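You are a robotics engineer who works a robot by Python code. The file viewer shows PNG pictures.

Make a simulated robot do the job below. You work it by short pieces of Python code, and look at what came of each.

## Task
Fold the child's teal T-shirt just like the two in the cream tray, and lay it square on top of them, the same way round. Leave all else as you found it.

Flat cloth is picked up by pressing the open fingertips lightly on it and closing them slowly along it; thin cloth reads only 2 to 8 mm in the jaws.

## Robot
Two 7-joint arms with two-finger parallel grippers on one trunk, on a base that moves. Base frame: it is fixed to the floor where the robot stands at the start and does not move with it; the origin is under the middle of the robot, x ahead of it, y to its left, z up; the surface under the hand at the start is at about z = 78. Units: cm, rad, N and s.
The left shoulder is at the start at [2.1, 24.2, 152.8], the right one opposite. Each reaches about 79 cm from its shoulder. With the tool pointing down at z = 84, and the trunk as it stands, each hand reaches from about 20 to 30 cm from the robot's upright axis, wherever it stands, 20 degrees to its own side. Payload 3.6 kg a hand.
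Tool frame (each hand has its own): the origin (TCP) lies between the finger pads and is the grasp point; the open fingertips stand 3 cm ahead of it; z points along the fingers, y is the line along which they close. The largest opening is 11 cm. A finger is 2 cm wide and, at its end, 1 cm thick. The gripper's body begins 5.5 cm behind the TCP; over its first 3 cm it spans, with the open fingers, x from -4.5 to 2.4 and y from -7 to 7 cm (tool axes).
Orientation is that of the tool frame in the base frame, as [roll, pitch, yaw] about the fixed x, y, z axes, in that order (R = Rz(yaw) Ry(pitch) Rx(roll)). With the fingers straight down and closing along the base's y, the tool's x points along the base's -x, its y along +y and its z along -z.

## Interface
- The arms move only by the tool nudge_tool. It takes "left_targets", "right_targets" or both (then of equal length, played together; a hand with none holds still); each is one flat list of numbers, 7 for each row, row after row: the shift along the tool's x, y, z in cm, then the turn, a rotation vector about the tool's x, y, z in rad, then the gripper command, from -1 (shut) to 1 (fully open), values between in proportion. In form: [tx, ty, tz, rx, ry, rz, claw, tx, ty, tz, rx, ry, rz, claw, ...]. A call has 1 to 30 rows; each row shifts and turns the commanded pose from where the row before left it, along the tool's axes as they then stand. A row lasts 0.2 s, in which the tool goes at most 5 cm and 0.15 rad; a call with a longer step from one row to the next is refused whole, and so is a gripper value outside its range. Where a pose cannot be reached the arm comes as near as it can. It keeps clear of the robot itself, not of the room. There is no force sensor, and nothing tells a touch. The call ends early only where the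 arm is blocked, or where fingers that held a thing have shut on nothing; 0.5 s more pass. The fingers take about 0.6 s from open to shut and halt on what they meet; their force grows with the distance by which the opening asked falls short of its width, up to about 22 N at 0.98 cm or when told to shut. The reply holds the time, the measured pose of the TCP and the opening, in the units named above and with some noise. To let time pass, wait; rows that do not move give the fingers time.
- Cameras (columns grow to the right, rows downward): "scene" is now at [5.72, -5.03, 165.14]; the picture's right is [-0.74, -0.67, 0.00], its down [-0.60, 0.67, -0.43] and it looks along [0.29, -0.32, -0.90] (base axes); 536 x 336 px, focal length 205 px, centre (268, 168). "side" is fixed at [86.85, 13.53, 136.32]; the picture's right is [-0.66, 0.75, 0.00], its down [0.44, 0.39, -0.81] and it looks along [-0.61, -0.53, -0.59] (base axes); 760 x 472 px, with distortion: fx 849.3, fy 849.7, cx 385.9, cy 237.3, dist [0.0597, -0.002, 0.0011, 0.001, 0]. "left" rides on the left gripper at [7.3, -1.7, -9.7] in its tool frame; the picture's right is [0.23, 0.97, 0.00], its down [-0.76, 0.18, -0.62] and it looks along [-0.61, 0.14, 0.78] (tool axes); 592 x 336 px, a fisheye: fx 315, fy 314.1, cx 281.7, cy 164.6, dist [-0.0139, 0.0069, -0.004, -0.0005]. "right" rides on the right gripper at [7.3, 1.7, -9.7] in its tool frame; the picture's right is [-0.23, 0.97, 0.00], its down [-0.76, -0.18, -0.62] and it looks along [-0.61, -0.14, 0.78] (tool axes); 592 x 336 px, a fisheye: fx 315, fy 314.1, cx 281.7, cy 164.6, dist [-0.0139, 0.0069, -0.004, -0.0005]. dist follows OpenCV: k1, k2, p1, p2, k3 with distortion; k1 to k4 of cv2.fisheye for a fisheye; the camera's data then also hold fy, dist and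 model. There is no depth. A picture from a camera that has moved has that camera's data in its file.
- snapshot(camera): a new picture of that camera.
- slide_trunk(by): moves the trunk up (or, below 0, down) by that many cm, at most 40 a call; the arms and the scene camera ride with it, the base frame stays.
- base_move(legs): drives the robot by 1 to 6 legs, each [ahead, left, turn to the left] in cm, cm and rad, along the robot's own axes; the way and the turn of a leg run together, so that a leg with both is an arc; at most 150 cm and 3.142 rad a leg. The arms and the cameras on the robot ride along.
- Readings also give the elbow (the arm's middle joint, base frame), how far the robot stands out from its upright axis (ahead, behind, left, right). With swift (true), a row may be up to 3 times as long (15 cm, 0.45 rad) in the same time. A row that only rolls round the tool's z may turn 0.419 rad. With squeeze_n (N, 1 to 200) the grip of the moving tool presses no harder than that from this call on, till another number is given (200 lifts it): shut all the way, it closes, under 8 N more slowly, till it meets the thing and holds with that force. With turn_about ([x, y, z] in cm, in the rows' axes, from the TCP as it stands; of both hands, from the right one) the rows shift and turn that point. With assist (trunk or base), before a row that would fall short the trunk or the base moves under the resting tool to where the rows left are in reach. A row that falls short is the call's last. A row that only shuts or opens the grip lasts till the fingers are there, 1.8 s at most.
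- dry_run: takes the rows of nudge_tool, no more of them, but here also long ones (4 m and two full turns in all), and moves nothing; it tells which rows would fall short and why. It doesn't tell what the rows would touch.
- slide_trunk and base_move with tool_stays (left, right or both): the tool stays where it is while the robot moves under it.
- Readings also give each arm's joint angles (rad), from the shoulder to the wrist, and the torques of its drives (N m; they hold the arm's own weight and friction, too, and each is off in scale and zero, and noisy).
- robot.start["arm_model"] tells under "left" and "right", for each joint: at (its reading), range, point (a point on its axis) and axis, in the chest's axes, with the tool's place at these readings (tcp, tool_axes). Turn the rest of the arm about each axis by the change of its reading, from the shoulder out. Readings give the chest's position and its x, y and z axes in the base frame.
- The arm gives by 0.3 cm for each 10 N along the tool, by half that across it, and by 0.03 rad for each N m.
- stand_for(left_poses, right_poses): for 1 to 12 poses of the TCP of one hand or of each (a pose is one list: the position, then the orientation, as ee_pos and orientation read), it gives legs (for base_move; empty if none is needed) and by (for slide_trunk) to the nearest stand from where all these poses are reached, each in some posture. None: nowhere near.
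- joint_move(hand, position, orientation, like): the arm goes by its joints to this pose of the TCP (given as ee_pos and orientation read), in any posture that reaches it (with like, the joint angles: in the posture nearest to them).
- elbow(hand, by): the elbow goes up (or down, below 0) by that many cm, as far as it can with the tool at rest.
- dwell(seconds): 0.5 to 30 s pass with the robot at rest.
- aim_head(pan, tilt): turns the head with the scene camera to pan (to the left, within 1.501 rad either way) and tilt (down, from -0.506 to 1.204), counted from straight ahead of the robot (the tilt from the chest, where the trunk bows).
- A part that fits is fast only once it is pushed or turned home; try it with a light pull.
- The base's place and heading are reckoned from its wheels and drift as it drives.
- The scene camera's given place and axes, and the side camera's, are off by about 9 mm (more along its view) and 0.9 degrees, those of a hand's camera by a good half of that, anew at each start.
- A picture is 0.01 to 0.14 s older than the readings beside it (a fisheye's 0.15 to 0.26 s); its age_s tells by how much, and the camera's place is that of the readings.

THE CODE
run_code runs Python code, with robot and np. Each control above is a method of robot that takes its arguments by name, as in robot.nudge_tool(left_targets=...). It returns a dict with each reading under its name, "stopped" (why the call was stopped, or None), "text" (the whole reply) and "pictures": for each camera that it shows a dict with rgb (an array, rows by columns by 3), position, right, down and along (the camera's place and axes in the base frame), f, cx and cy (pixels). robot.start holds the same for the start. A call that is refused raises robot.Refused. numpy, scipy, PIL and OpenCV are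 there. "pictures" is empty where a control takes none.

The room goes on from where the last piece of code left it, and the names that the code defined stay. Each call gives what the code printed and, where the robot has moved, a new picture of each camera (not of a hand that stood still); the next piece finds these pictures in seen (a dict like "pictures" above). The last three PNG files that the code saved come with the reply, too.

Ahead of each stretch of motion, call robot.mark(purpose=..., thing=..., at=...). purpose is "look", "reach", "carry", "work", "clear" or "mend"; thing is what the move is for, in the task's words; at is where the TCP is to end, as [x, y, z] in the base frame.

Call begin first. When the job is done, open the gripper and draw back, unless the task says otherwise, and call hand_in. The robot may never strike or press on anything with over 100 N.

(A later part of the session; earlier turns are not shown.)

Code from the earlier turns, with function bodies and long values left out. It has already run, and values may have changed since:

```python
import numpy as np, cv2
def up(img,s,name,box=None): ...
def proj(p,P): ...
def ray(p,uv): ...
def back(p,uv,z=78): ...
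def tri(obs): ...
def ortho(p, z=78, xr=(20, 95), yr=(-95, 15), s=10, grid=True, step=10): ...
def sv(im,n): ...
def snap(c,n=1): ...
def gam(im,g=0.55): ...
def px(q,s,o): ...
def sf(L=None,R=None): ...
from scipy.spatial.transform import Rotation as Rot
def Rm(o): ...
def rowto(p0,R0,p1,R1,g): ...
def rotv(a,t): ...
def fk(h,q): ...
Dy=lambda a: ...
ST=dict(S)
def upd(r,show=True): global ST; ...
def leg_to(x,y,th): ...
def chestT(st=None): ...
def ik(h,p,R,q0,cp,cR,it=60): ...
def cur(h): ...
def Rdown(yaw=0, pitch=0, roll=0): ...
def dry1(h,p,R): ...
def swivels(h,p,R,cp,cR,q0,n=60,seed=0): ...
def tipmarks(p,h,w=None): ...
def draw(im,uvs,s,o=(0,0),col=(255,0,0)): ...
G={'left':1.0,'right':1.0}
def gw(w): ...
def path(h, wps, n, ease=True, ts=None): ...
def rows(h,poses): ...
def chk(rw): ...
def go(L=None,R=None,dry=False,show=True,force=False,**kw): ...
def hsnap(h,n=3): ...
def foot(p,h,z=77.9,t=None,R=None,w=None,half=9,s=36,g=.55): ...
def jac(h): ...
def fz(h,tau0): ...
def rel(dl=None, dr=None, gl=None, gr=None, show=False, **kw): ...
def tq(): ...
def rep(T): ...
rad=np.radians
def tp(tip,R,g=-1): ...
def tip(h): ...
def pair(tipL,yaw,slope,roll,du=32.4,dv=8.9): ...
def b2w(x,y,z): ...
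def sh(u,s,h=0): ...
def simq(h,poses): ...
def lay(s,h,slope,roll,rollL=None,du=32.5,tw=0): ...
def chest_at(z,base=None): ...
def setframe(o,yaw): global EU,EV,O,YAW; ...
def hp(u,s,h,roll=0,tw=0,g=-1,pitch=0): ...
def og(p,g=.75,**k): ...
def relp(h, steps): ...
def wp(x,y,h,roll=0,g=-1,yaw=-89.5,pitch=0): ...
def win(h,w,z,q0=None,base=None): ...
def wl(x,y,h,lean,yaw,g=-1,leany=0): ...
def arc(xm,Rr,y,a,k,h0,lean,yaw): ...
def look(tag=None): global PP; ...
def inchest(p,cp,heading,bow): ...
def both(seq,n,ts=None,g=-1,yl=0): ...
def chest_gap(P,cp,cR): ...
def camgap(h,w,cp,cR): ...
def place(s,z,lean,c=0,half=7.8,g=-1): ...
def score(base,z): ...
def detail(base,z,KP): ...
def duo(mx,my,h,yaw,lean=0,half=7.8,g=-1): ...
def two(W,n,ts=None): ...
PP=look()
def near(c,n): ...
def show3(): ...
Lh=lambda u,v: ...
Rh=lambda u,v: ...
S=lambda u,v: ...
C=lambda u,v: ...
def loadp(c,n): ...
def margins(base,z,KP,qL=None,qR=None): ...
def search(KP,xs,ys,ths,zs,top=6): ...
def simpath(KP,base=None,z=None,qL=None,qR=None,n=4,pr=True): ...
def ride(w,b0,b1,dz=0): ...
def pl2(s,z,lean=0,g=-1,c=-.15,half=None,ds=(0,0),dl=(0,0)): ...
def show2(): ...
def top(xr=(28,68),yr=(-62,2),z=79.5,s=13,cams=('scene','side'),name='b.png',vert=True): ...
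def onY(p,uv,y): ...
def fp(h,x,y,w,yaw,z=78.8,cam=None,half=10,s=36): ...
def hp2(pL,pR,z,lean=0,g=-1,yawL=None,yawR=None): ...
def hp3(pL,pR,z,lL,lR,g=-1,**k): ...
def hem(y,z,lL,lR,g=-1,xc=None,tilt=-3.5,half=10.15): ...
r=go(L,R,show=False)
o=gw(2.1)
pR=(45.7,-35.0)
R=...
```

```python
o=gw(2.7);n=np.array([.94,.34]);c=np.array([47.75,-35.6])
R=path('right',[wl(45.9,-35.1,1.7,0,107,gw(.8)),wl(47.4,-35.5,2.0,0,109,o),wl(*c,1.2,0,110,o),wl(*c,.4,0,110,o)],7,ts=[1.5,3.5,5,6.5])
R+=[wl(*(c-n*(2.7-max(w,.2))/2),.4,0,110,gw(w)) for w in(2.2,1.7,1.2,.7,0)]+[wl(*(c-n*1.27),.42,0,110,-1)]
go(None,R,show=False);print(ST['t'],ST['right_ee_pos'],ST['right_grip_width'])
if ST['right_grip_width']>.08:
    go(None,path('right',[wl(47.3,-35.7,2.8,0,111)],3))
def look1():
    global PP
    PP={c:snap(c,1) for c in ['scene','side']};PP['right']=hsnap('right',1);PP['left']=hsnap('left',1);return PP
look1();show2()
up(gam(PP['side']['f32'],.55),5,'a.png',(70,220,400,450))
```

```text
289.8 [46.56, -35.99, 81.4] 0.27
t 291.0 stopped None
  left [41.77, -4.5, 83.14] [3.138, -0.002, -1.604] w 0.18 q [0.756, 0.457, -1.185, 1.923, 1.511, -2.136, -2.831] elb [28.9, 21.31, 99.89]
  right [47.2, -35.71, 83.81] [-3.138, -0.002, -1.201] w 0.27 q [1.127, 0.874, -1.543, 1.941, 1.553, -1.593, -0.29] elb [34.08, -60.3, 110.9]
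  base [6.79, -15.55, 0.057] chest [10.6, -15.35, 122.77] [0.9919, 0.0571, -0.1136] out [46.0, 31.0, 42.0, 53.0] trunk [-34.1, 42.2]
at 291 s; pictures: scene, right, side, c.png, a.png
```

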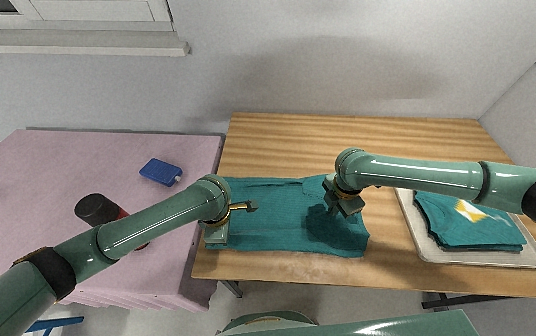

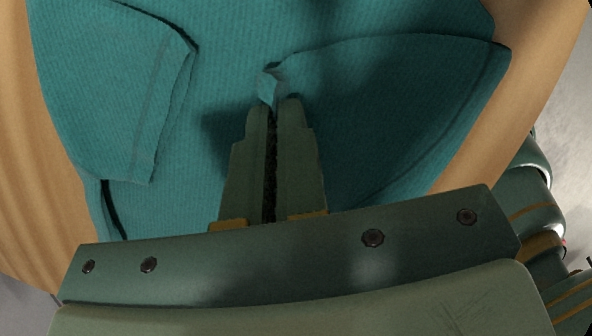

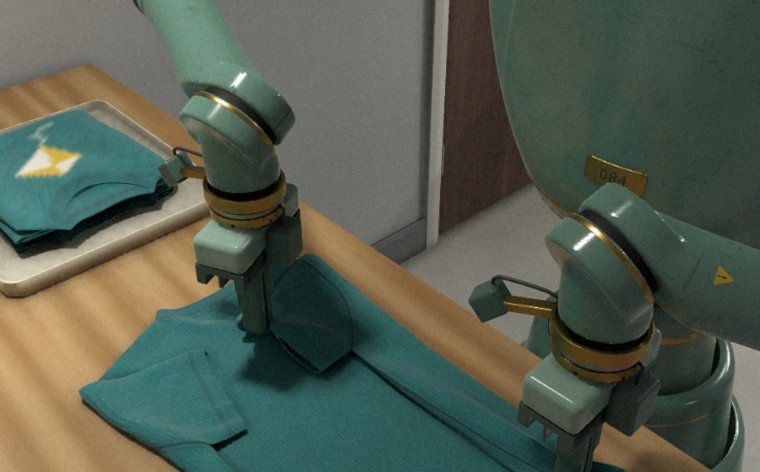

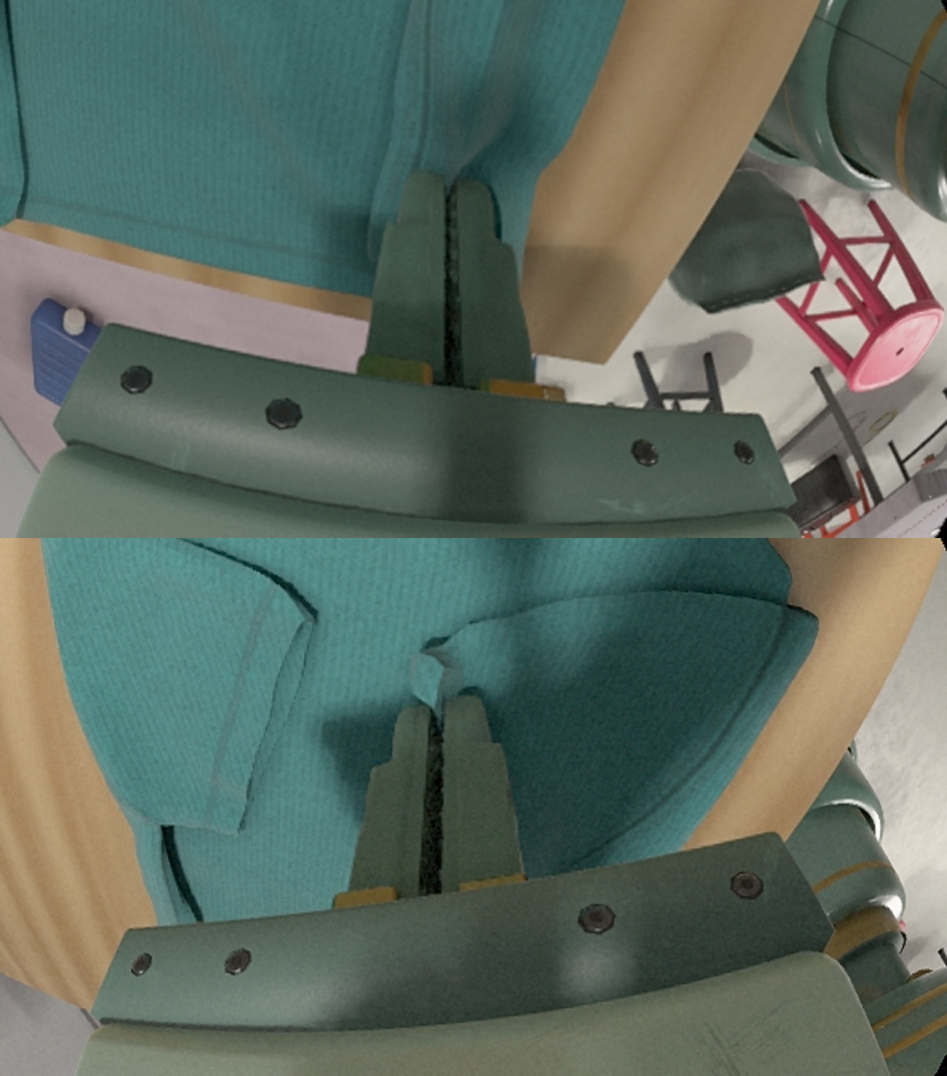

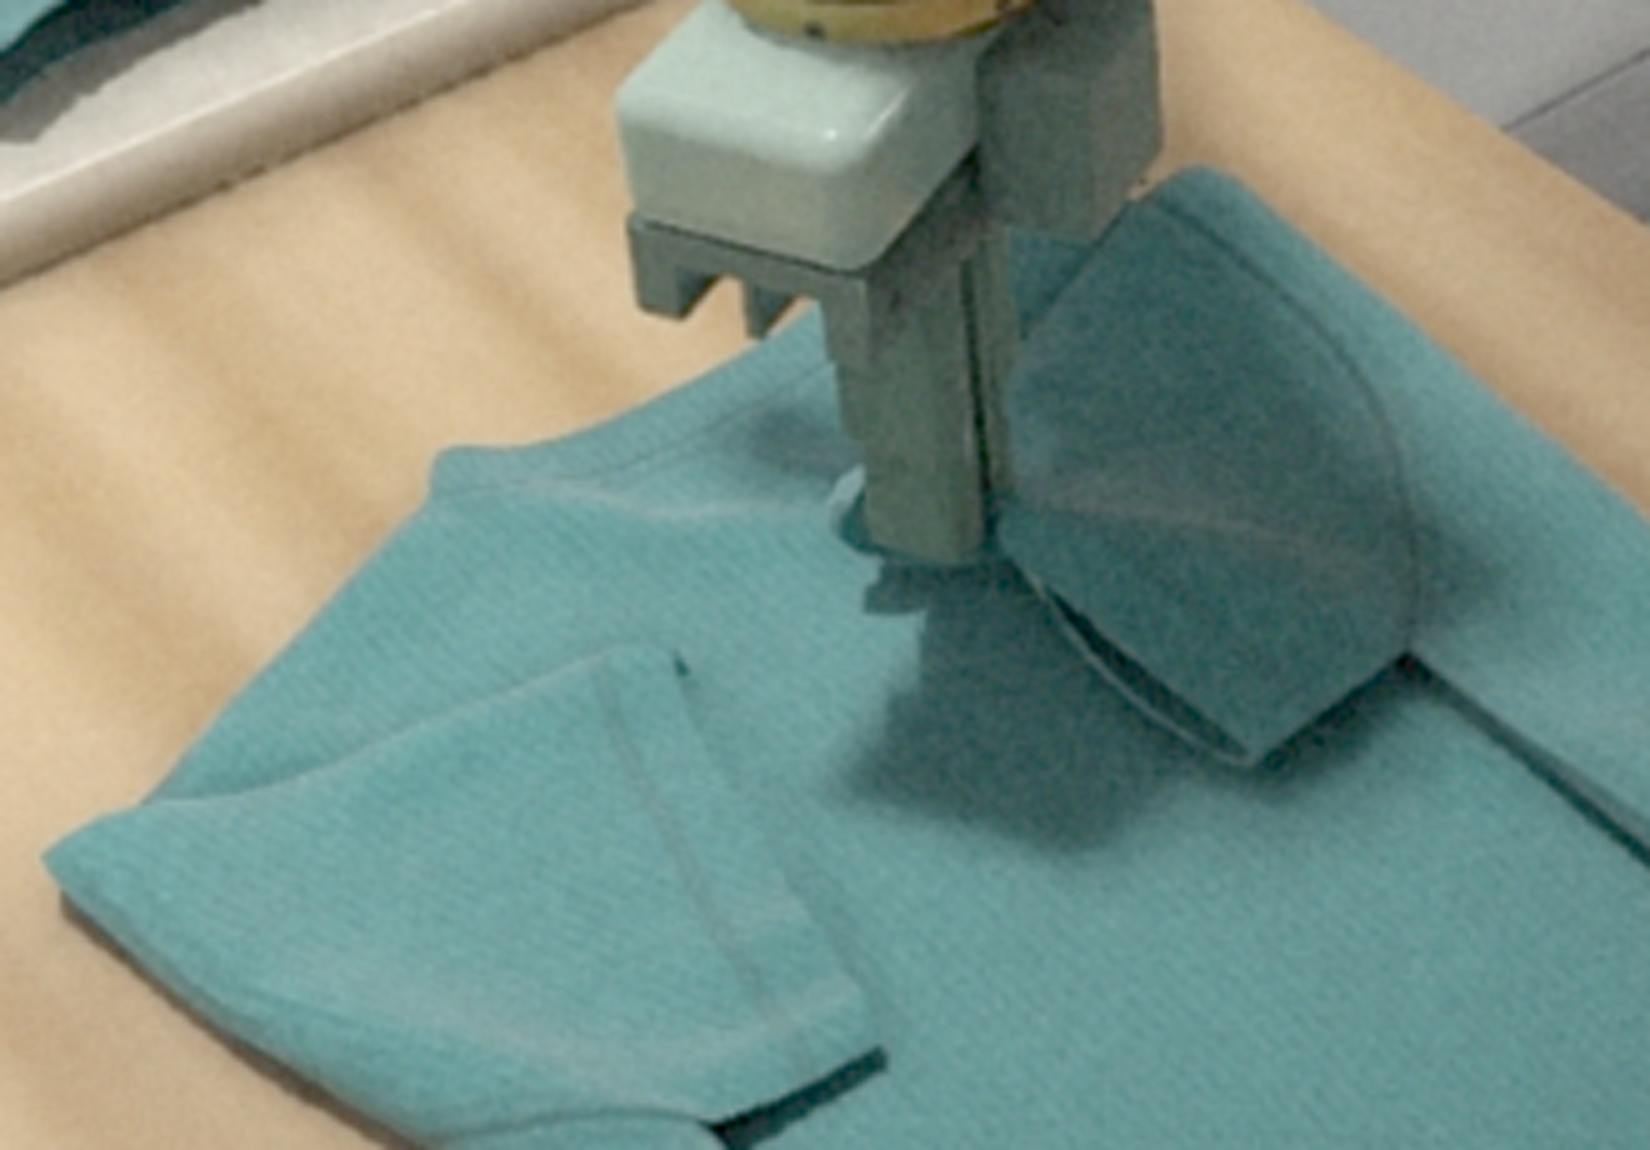

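```python
robot.mark(purpose='work',thing='teal T-shirt',at=[51.9,-34.2,82.7])
L=path('left',[wl(43.1,-4.65,2.5,0,88),wl(44.7,-4.75,1.4,0,88)],7)
R=path('right',[wl(49.3,-35.1,4.2,0,113),wl(51.9,-34.2,1.8,0,116)],7)
go(L,R);look1();show2();top(xr=(28,68),yr=(-56,8),s=18,z=78.5)
```

```text
t 292.8 stopped None
  left [44.73, -4.78, 82.41] [-3.138, 0.0, -1.604] w 0.18 q [0.78, 0.412, -1.161, 1.803, 1.482, -2.091, -2.93] elb [29.79, 20.11, 99.99]
  right [51.99, -34.23, 82.7] [3.142, -0.002, -1.117] w 0.27 q [1.145, 0.749, -1.515, 1.719, 1.593, -1.583, -0.483] elb [36.4, -57.2, 109.89]
  base [6.79, -15.55, 0.057] chest [10.63, -15.36, 122.77] [0.9919, 0.0571, -0.1138] out [51.0, 31.0, 41.0, 50.0] trunk [-34.1, 42.2]
at 293 s; pictures: scene, right, left, side, c.png, a.png, b.png
```

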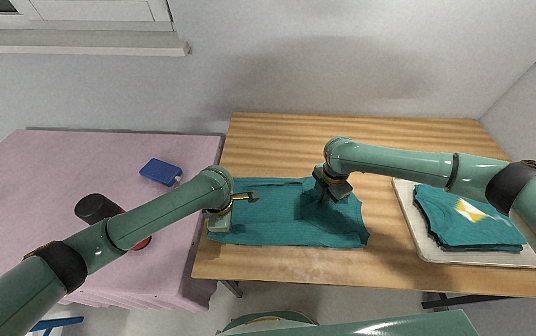

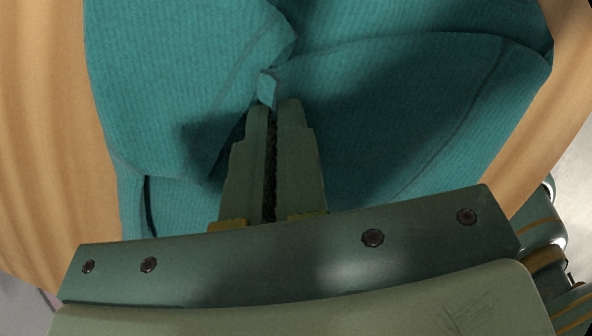

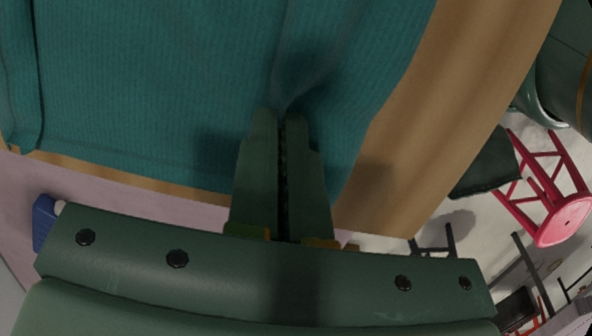

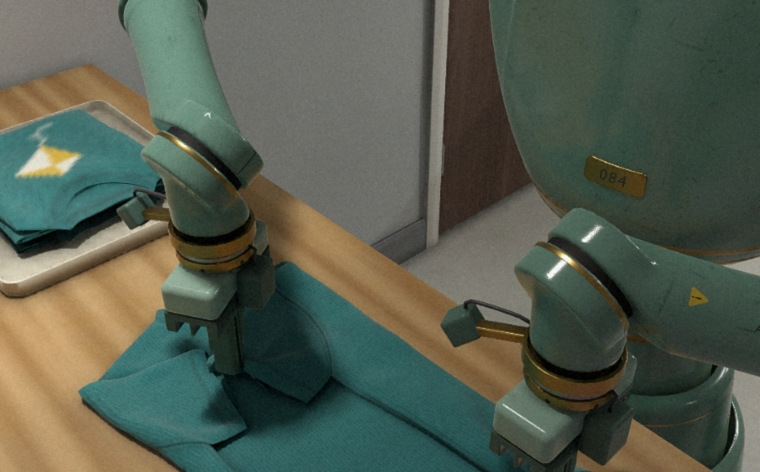

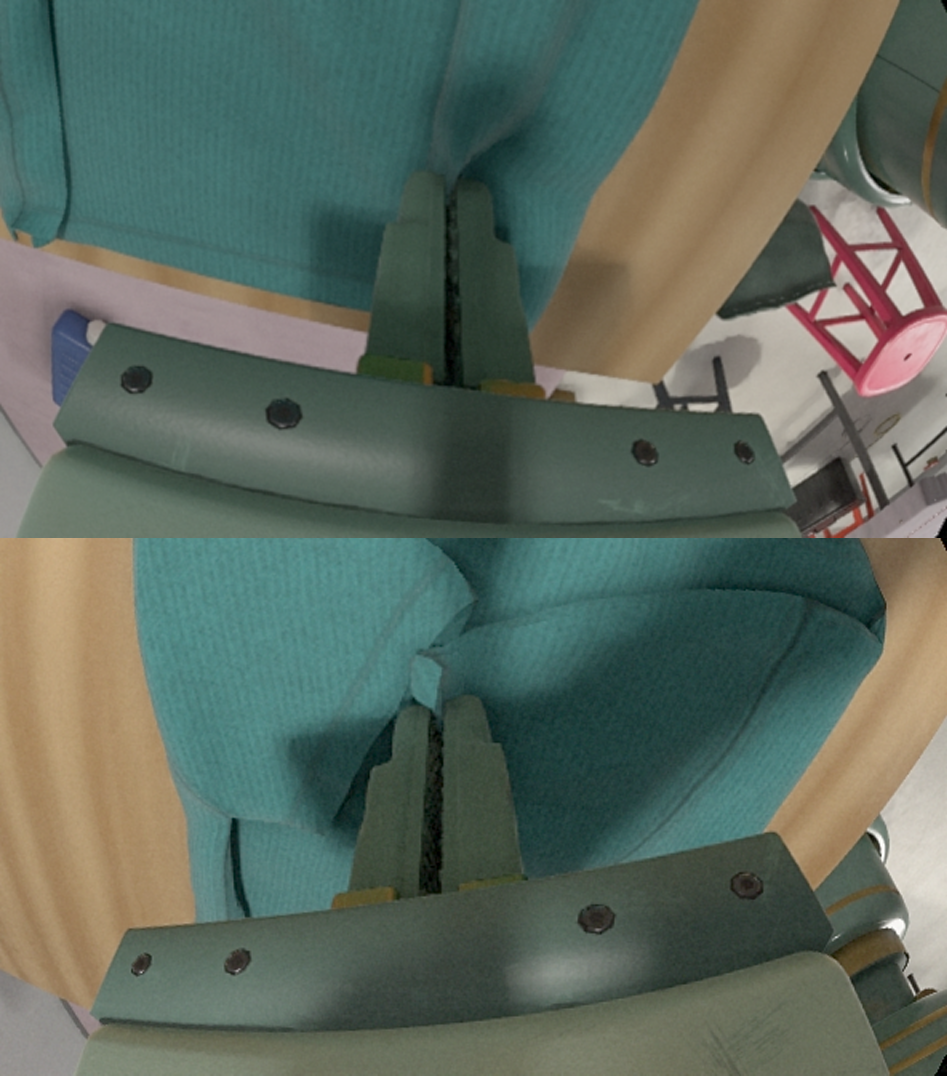

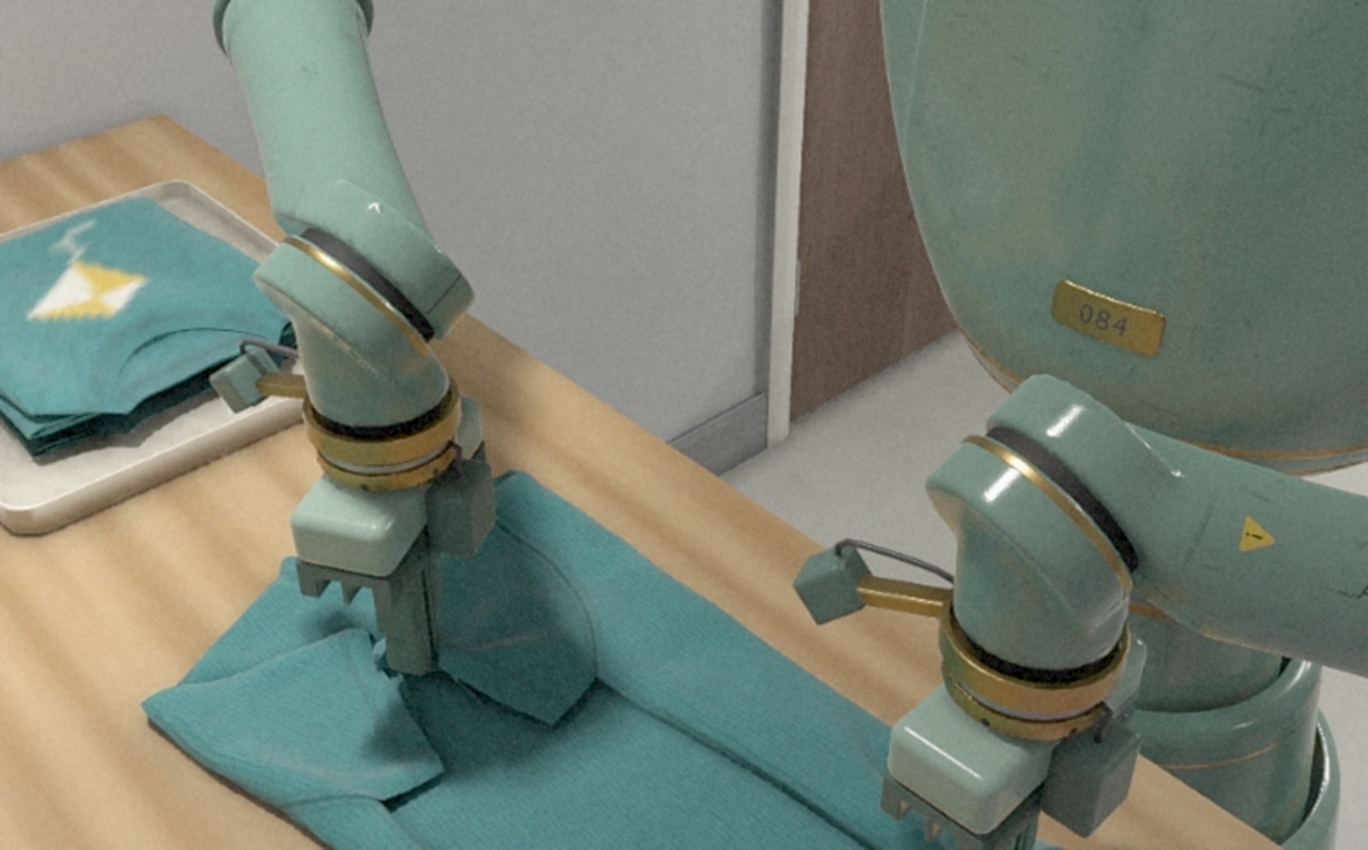

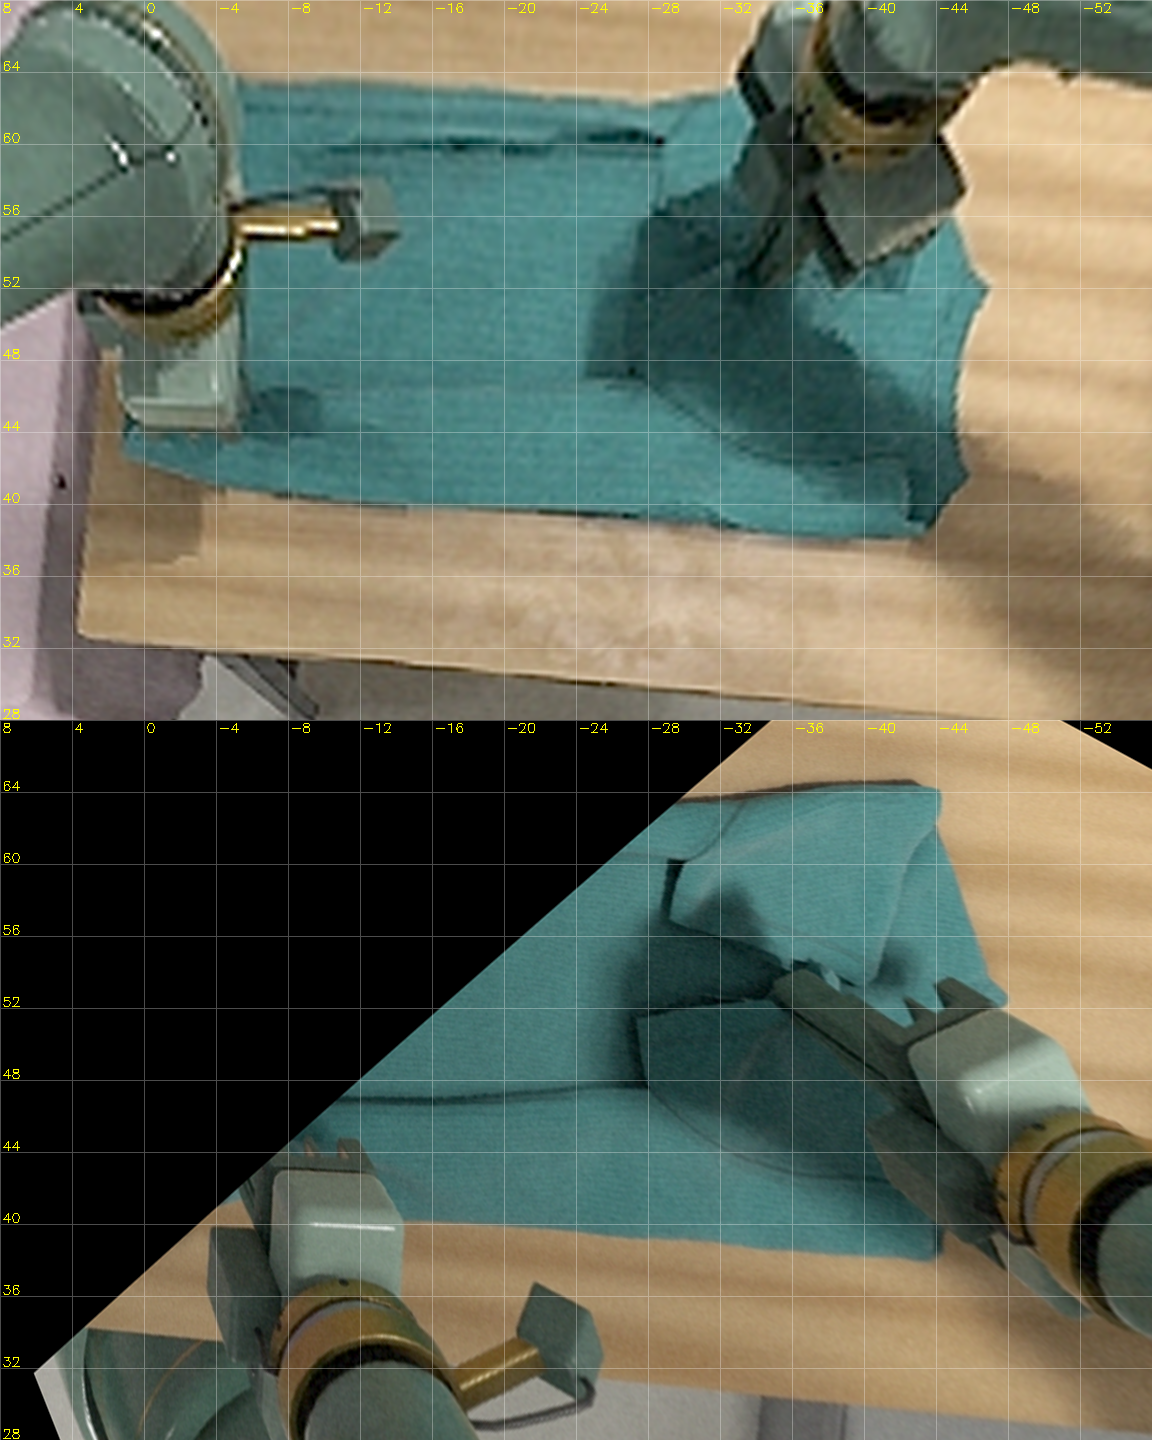

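```python
def opening(c,n,h,yaw,ws): return [wl(*(np.array(c)+n*w/2),h,0,yaw,gw(w)) for w in ws]
nR=np.array([np.cos(rad(26)),np.sin(rad(26))]);nL=np.array([1,-.035])
L=[wl(44.7,-4.75,.9,0,88),wl(44.7,-4.75,.6,0,88)]+opening((44.7,-4.75),nL,.6,88,(1.2,2,2.7,2.9))+[wl(46.2,-4.8,1.8,0,89,gw(2.9)),wl(46.8,-4.8,3.8,0,92,gw(2.9))]
R=[wl(51.9,-34.2,1.3,0,116),wl(51.9,-34.2,.95,0,116)]+opening((51.9,-34.2),nR,.95,116,(1.2,2,2.7,2.9))+[wl(53.3,-33.6,2.2,0,115,gw(2.9)),wl(53.4,-33.8,4.2,0,111,gw(2.9))]
def cont(h,first,wps,n,**k):
    # continue a list of rows from its last pose
    global ST
    sv_=(ST[h+'_ee_pos'],ST[h+'_orientation'],G[h]);p,Rr,g=first[-1]
    ST[h+'_ee_pos']=list(p);ST[h+'_orientation']=list(Rot.from_matrix(Rr).as_euler('xyz'));G[h]=g
    try: out=path(h,wps,n,**k)
    finally: ST[h+'_ee_pos'],ST[h+'_orientation'],G[h]=sv_
    return first+out
o=gw(2.7)
L=cont('left',L,[wl(52,-4.7,6.5,0,104,o),wl(58.5,-4.5,6,0,112,o)],8)
R=cont('right',R,[wl(53.3,-35.5,7,0,92,o),wl(53.2,-36.5,6,0,70,o)],8)
robot.mark(purpose='reach',thing='teal T-shirt',at=[53.2,-36.5,87])
simq('left',L[8:]+[wl(59.3,-4.5,.4,0,112),wl(52.5,-4.5,1,0,112)]);go(L,R,dry=True)
```

```text
left 4 [52.1 -4.7 87.5] [ 0.96  0.33 -1.09  1.6   1.64 -2.17 -2.73] 0.0 [ 34.  18. 103.]
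left 8 [58.5 -4.5 87. ] [ 1.03  0.2  -1.03  1.26  1.54 -2.07 -2.85] 0.0 [ 36.  14. 105.]
left 9 [59.3 -4.5 81.4] [ 1.05  0.17 -1.19  1.07  1.46 -1.77 -2.98] 1.5 [ 37.  13. 105.]
left 10 [52.5 -4.5 82. ] [ 0.97  0.33 -1.24  1.47  1.5  -1.88 -2.76] 0.0 [ 34.  18. 103.]
DRY {'left_targets': (np.float64(2.09), np.float64(0.063)), 'right_targets': (np.float64(2.01), np.float64(0.108))} every row is in reach
at 293 s; pictures: scene, side
```

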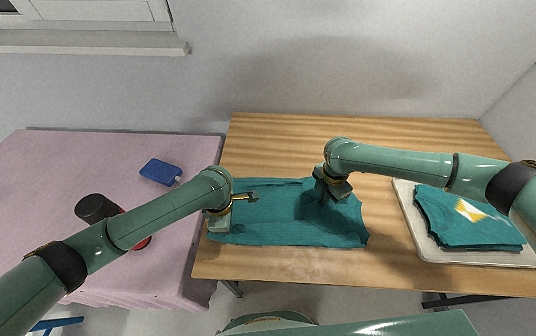

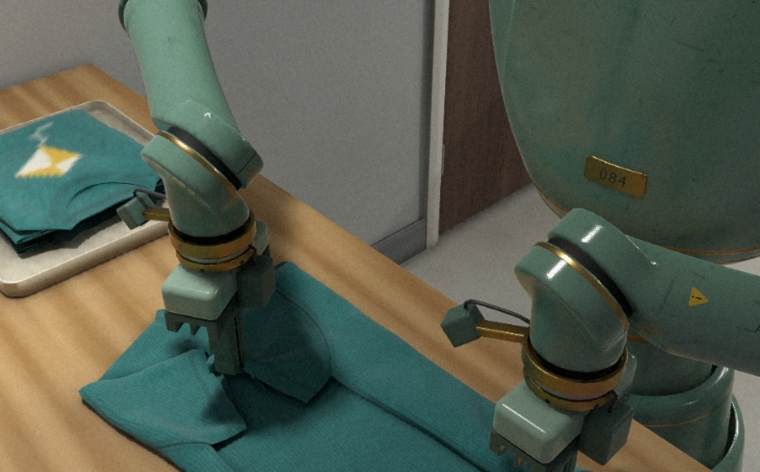

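```python
L=cont('left',L[:8],[wl(52,-4.7,6.5,0,107,o),wl(58.5,-4.5,6,0,120,o)],8)
go(L,R);look1();show2()
sv(np.hstack([og(PP['left'],z=78.4,xr=(38,68),yr=(-16,6),s=32,step=2,g=.6),og(PP['right'],z=78.5,xr=(38,68),yr=(-48,-20),s=32,step=2,g=.6)]),'b.png')
```

```text
t 296.8 stopped None
  left [58.47, -4.56, 86.92] [3.14, 0.002, -1.05] w 2.7 q [1.026, 0.202, -1.026, 1.265, 1.543, -2.075, -2.709] elb [36.39, 14.2, 104.7]
  right [53.16, -36.47, 87.04] [3.136, -0.004, -1.921] w 2.7 q [1.251, 0.824, -1.518, 1.766, 1.723, -1.641, 0.3] elb [36.41, -59.02, 112.89]
  base [6.79, -15.55, 0.057] chest [10.63, -15.35, 122.73] [0.9918, 0.0571, -0.114] out [60.0, 31.0, 36.0, 52.0] trunk [-34.1, 42.2]
at 297 s; pictures: scene, right, left, side, c.png, a.png, b.png
```

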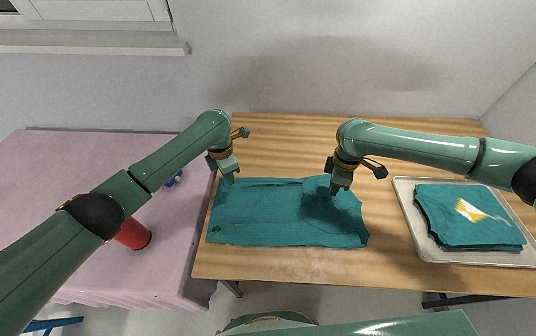

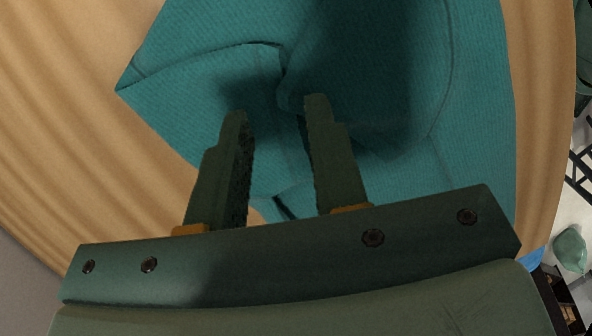

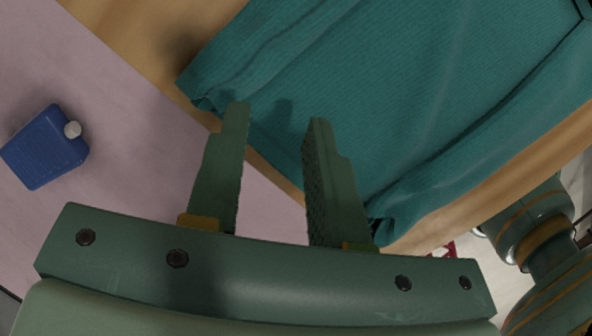

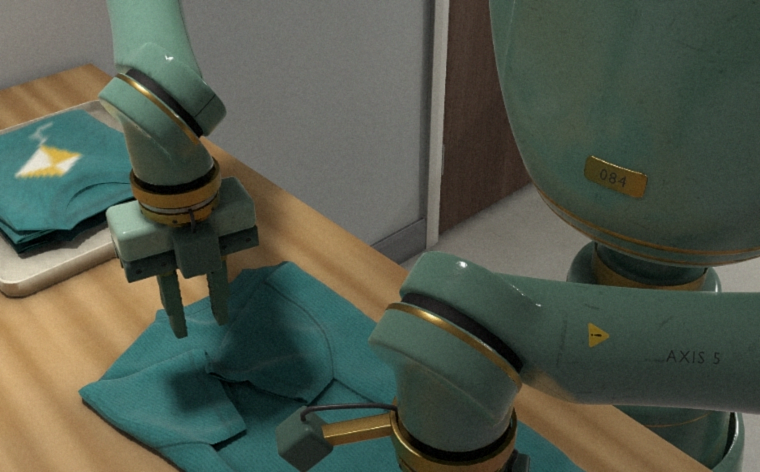

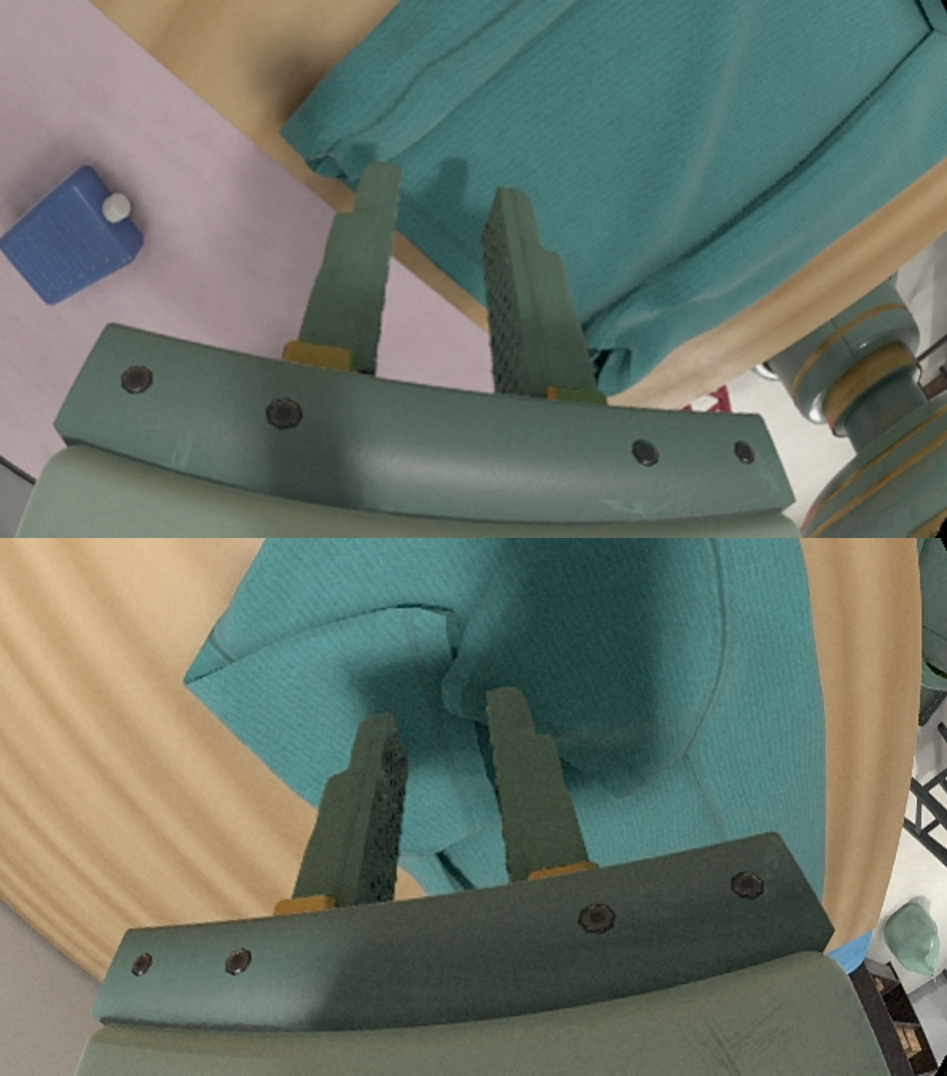

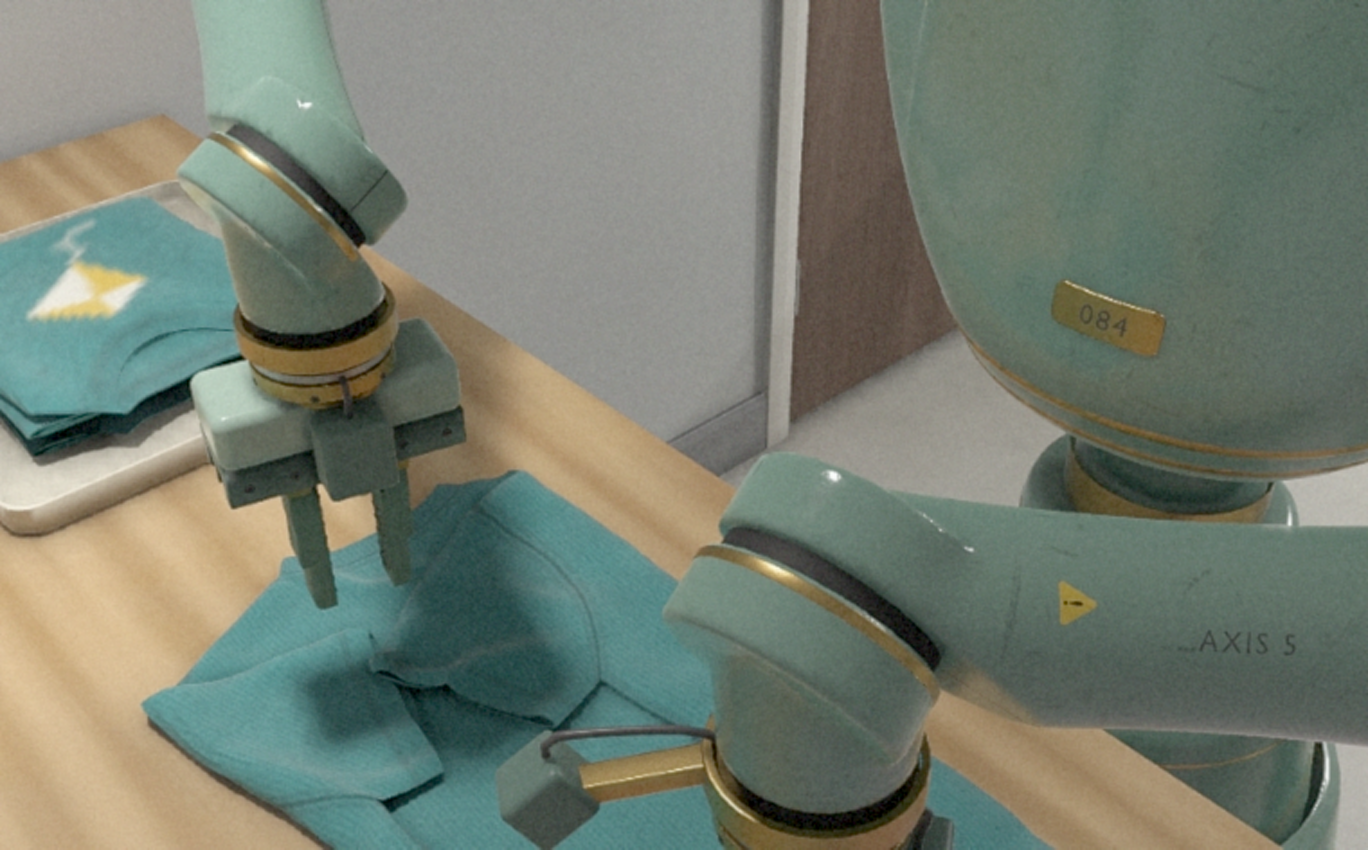

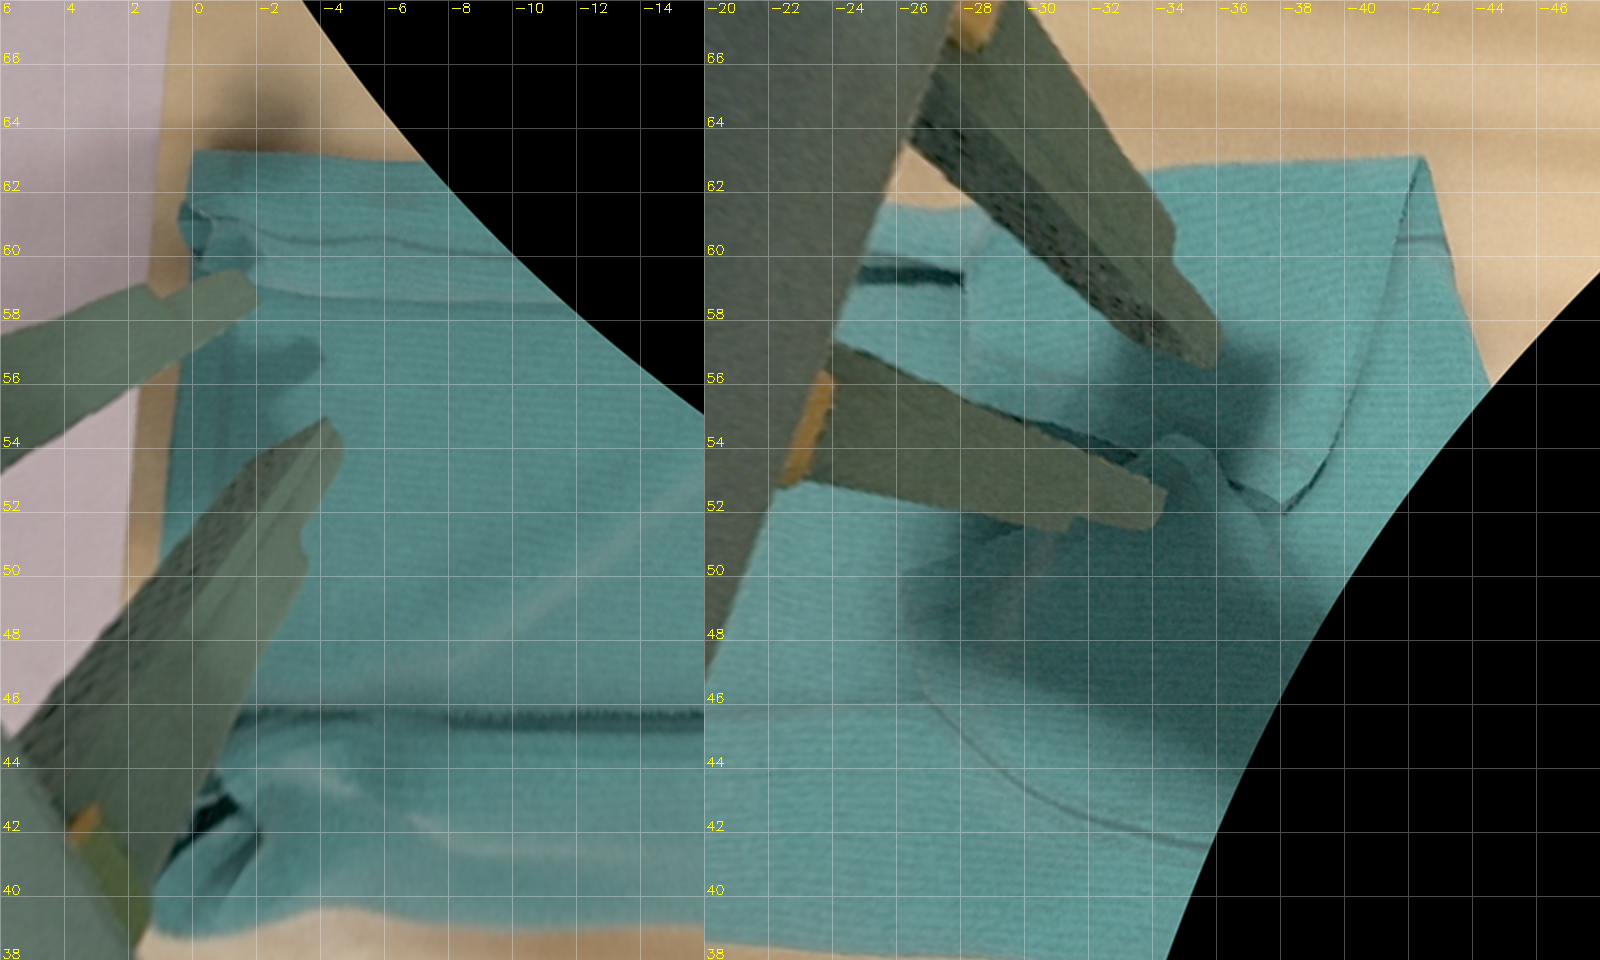

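```python
def edge_grip(h,P,n,w,yaw,hz,pre,nn=8,ts=None):
    # P: where the standing finger's face stays; n: unit vector from it toward the sweeping finger
    P=np.array(P,float);n=np.array(n,float);c=P+n*w/2;o=gw(w)
    rws=path(h,pre+[wl(*c,2.2,0,yaw,o),wl(*c,hz,0,yaw,o)],nn,ts=ts)
    rws+=[wl(*(P+n*max(x,.25)/2),hz,0,yaw,gw(x)) for x in list(np.linspace(w,.7,5)[1:])+[0]]+[wl(*(P+n*.1),hz+.02,0,yaw,-1)]
    return rws
u=lambda a:np.array([np.cos(rad(a)),np.sin(rad(a))])
robot.mark(purpose='reach',thing='teal T-shirt',at=[55.2,-37.9,81.4])
R=edge_grip('right',(55.26,-37.8),u(241),2.7,-29,.4,[wl(54.3,-38.4,4.5,0,-5,gw(2.7))],17,ts=[6,8.2,10])
L=edge_grip('left',(60.65,-3.9),u(210),3.4,120,.3,[wl(59,-4.7,4,0,120,gw(3.4))],17,ts=[5,8,10])
r=go(L,R,show=False)
if r:
    print(ST['t'],ST['left_ee_pos'],ST['left_grip_width'],ST['right_ee_pos'],ST['right_grip_width'])
    if min(ST['left_grip_width'],ST['right_grip_width'])>.08:
        robot.mark(purpose='work',thing='teal T-shirt',at=[43.2,-34.4,82.7])
        go(path('left',[wl(60.2,-3.9,2.4,0,120)],4),path('right',[wl(55.2,-37.8,4.8,0,-29)],4))
look1();show2()
```

```text
Traceback (most recent call last):
  File "code121", line 11, in <module>
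    r=go(L,R,show=False)
  File "code12", line 32, in go
    r=robot.nudge_tool(**k,**kw)
Refused: row 7 steps farther than a row can; nothing moved
at 297 s; pictures: scene, side
```

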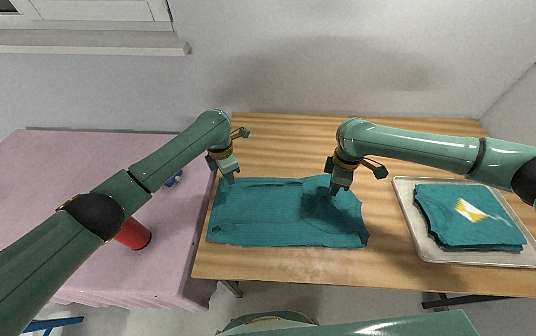

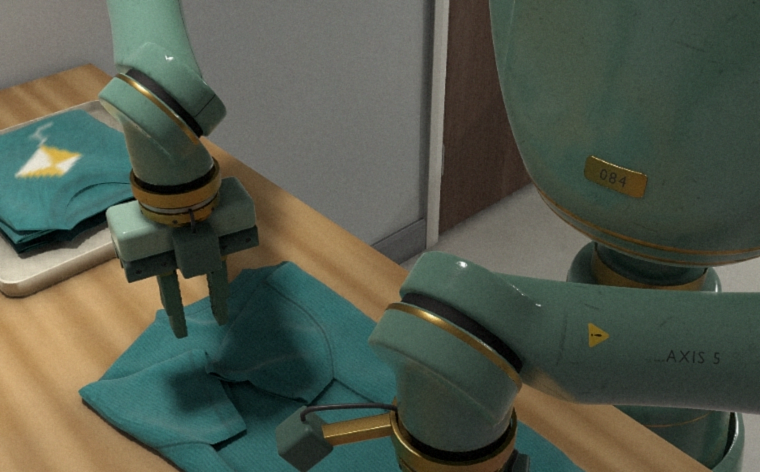

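```python
R=edge_grip('right',(55.26,-37.8),u(241),2.7,-29,.4,[wl(54.3,-38.4,4.5,0,-5,gw(2.7))],20,ts=[6.2,8.4,10])
L=edge_grip('left',(60.65,-3.9),u(210),3.4,120,.3,[wl(59,-4.7,4,0,120,gw(3.4))],20,ts=[5,8,10])
print(chk(rows('right',R)))
r=go(L,R,show=False)
if r:
    print(ST['t'],ST['left_ee_pos'],ST['left_grip_width'],ST['right_ee_pos'],ST['right_grip_width'])
    if min(ST['left_grip_width'],ST['right_grip_width'])>.08:
        robot.mark(purpose='work',thing='teal T-shirt',at=[43.2,-34.4,82.7])
        go(path('left',[wl(60.2,-3.9,2.4,0,120)],4),path('right',[wl(55.2,-37.8,4.8,0,-29)],4))
look1();show2()
```

```text
(np.float64(0.68), np.float64(0.129))
302.1 [60.59, -3.91, 81.34] 0.24 [55.27, -37.92, 81.45] 0.26
t 303.6 stopped None
  left [60.2, -3.92, 83.44] [-3.142, 0.002, -1.049] w 0.24 q [1.018, 0.15, -1.023, 1.082, 1.421, -1.918, -2.89] elb [36.5, 12.59, 104.4]
  right [55.15, -37.79, 85.77] [3.141, 0.0, 2.636] w 0.26 q [1.265, 0.81, -1.553, 1.662, 1.712, -1.567, 1.918] elb [36.7, -58.61, 113.0]
  base [6.79, -15.55, 0.057] chest [10.64, -15.36, 122.73] [0.9918, 0.0571, -0.1141] out [62.0, 31.0, 34.0, 52.0] trunk [-34.1, 42.2]
at 304 s; pictures: scene, right, left, side, c.png, a.png
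```

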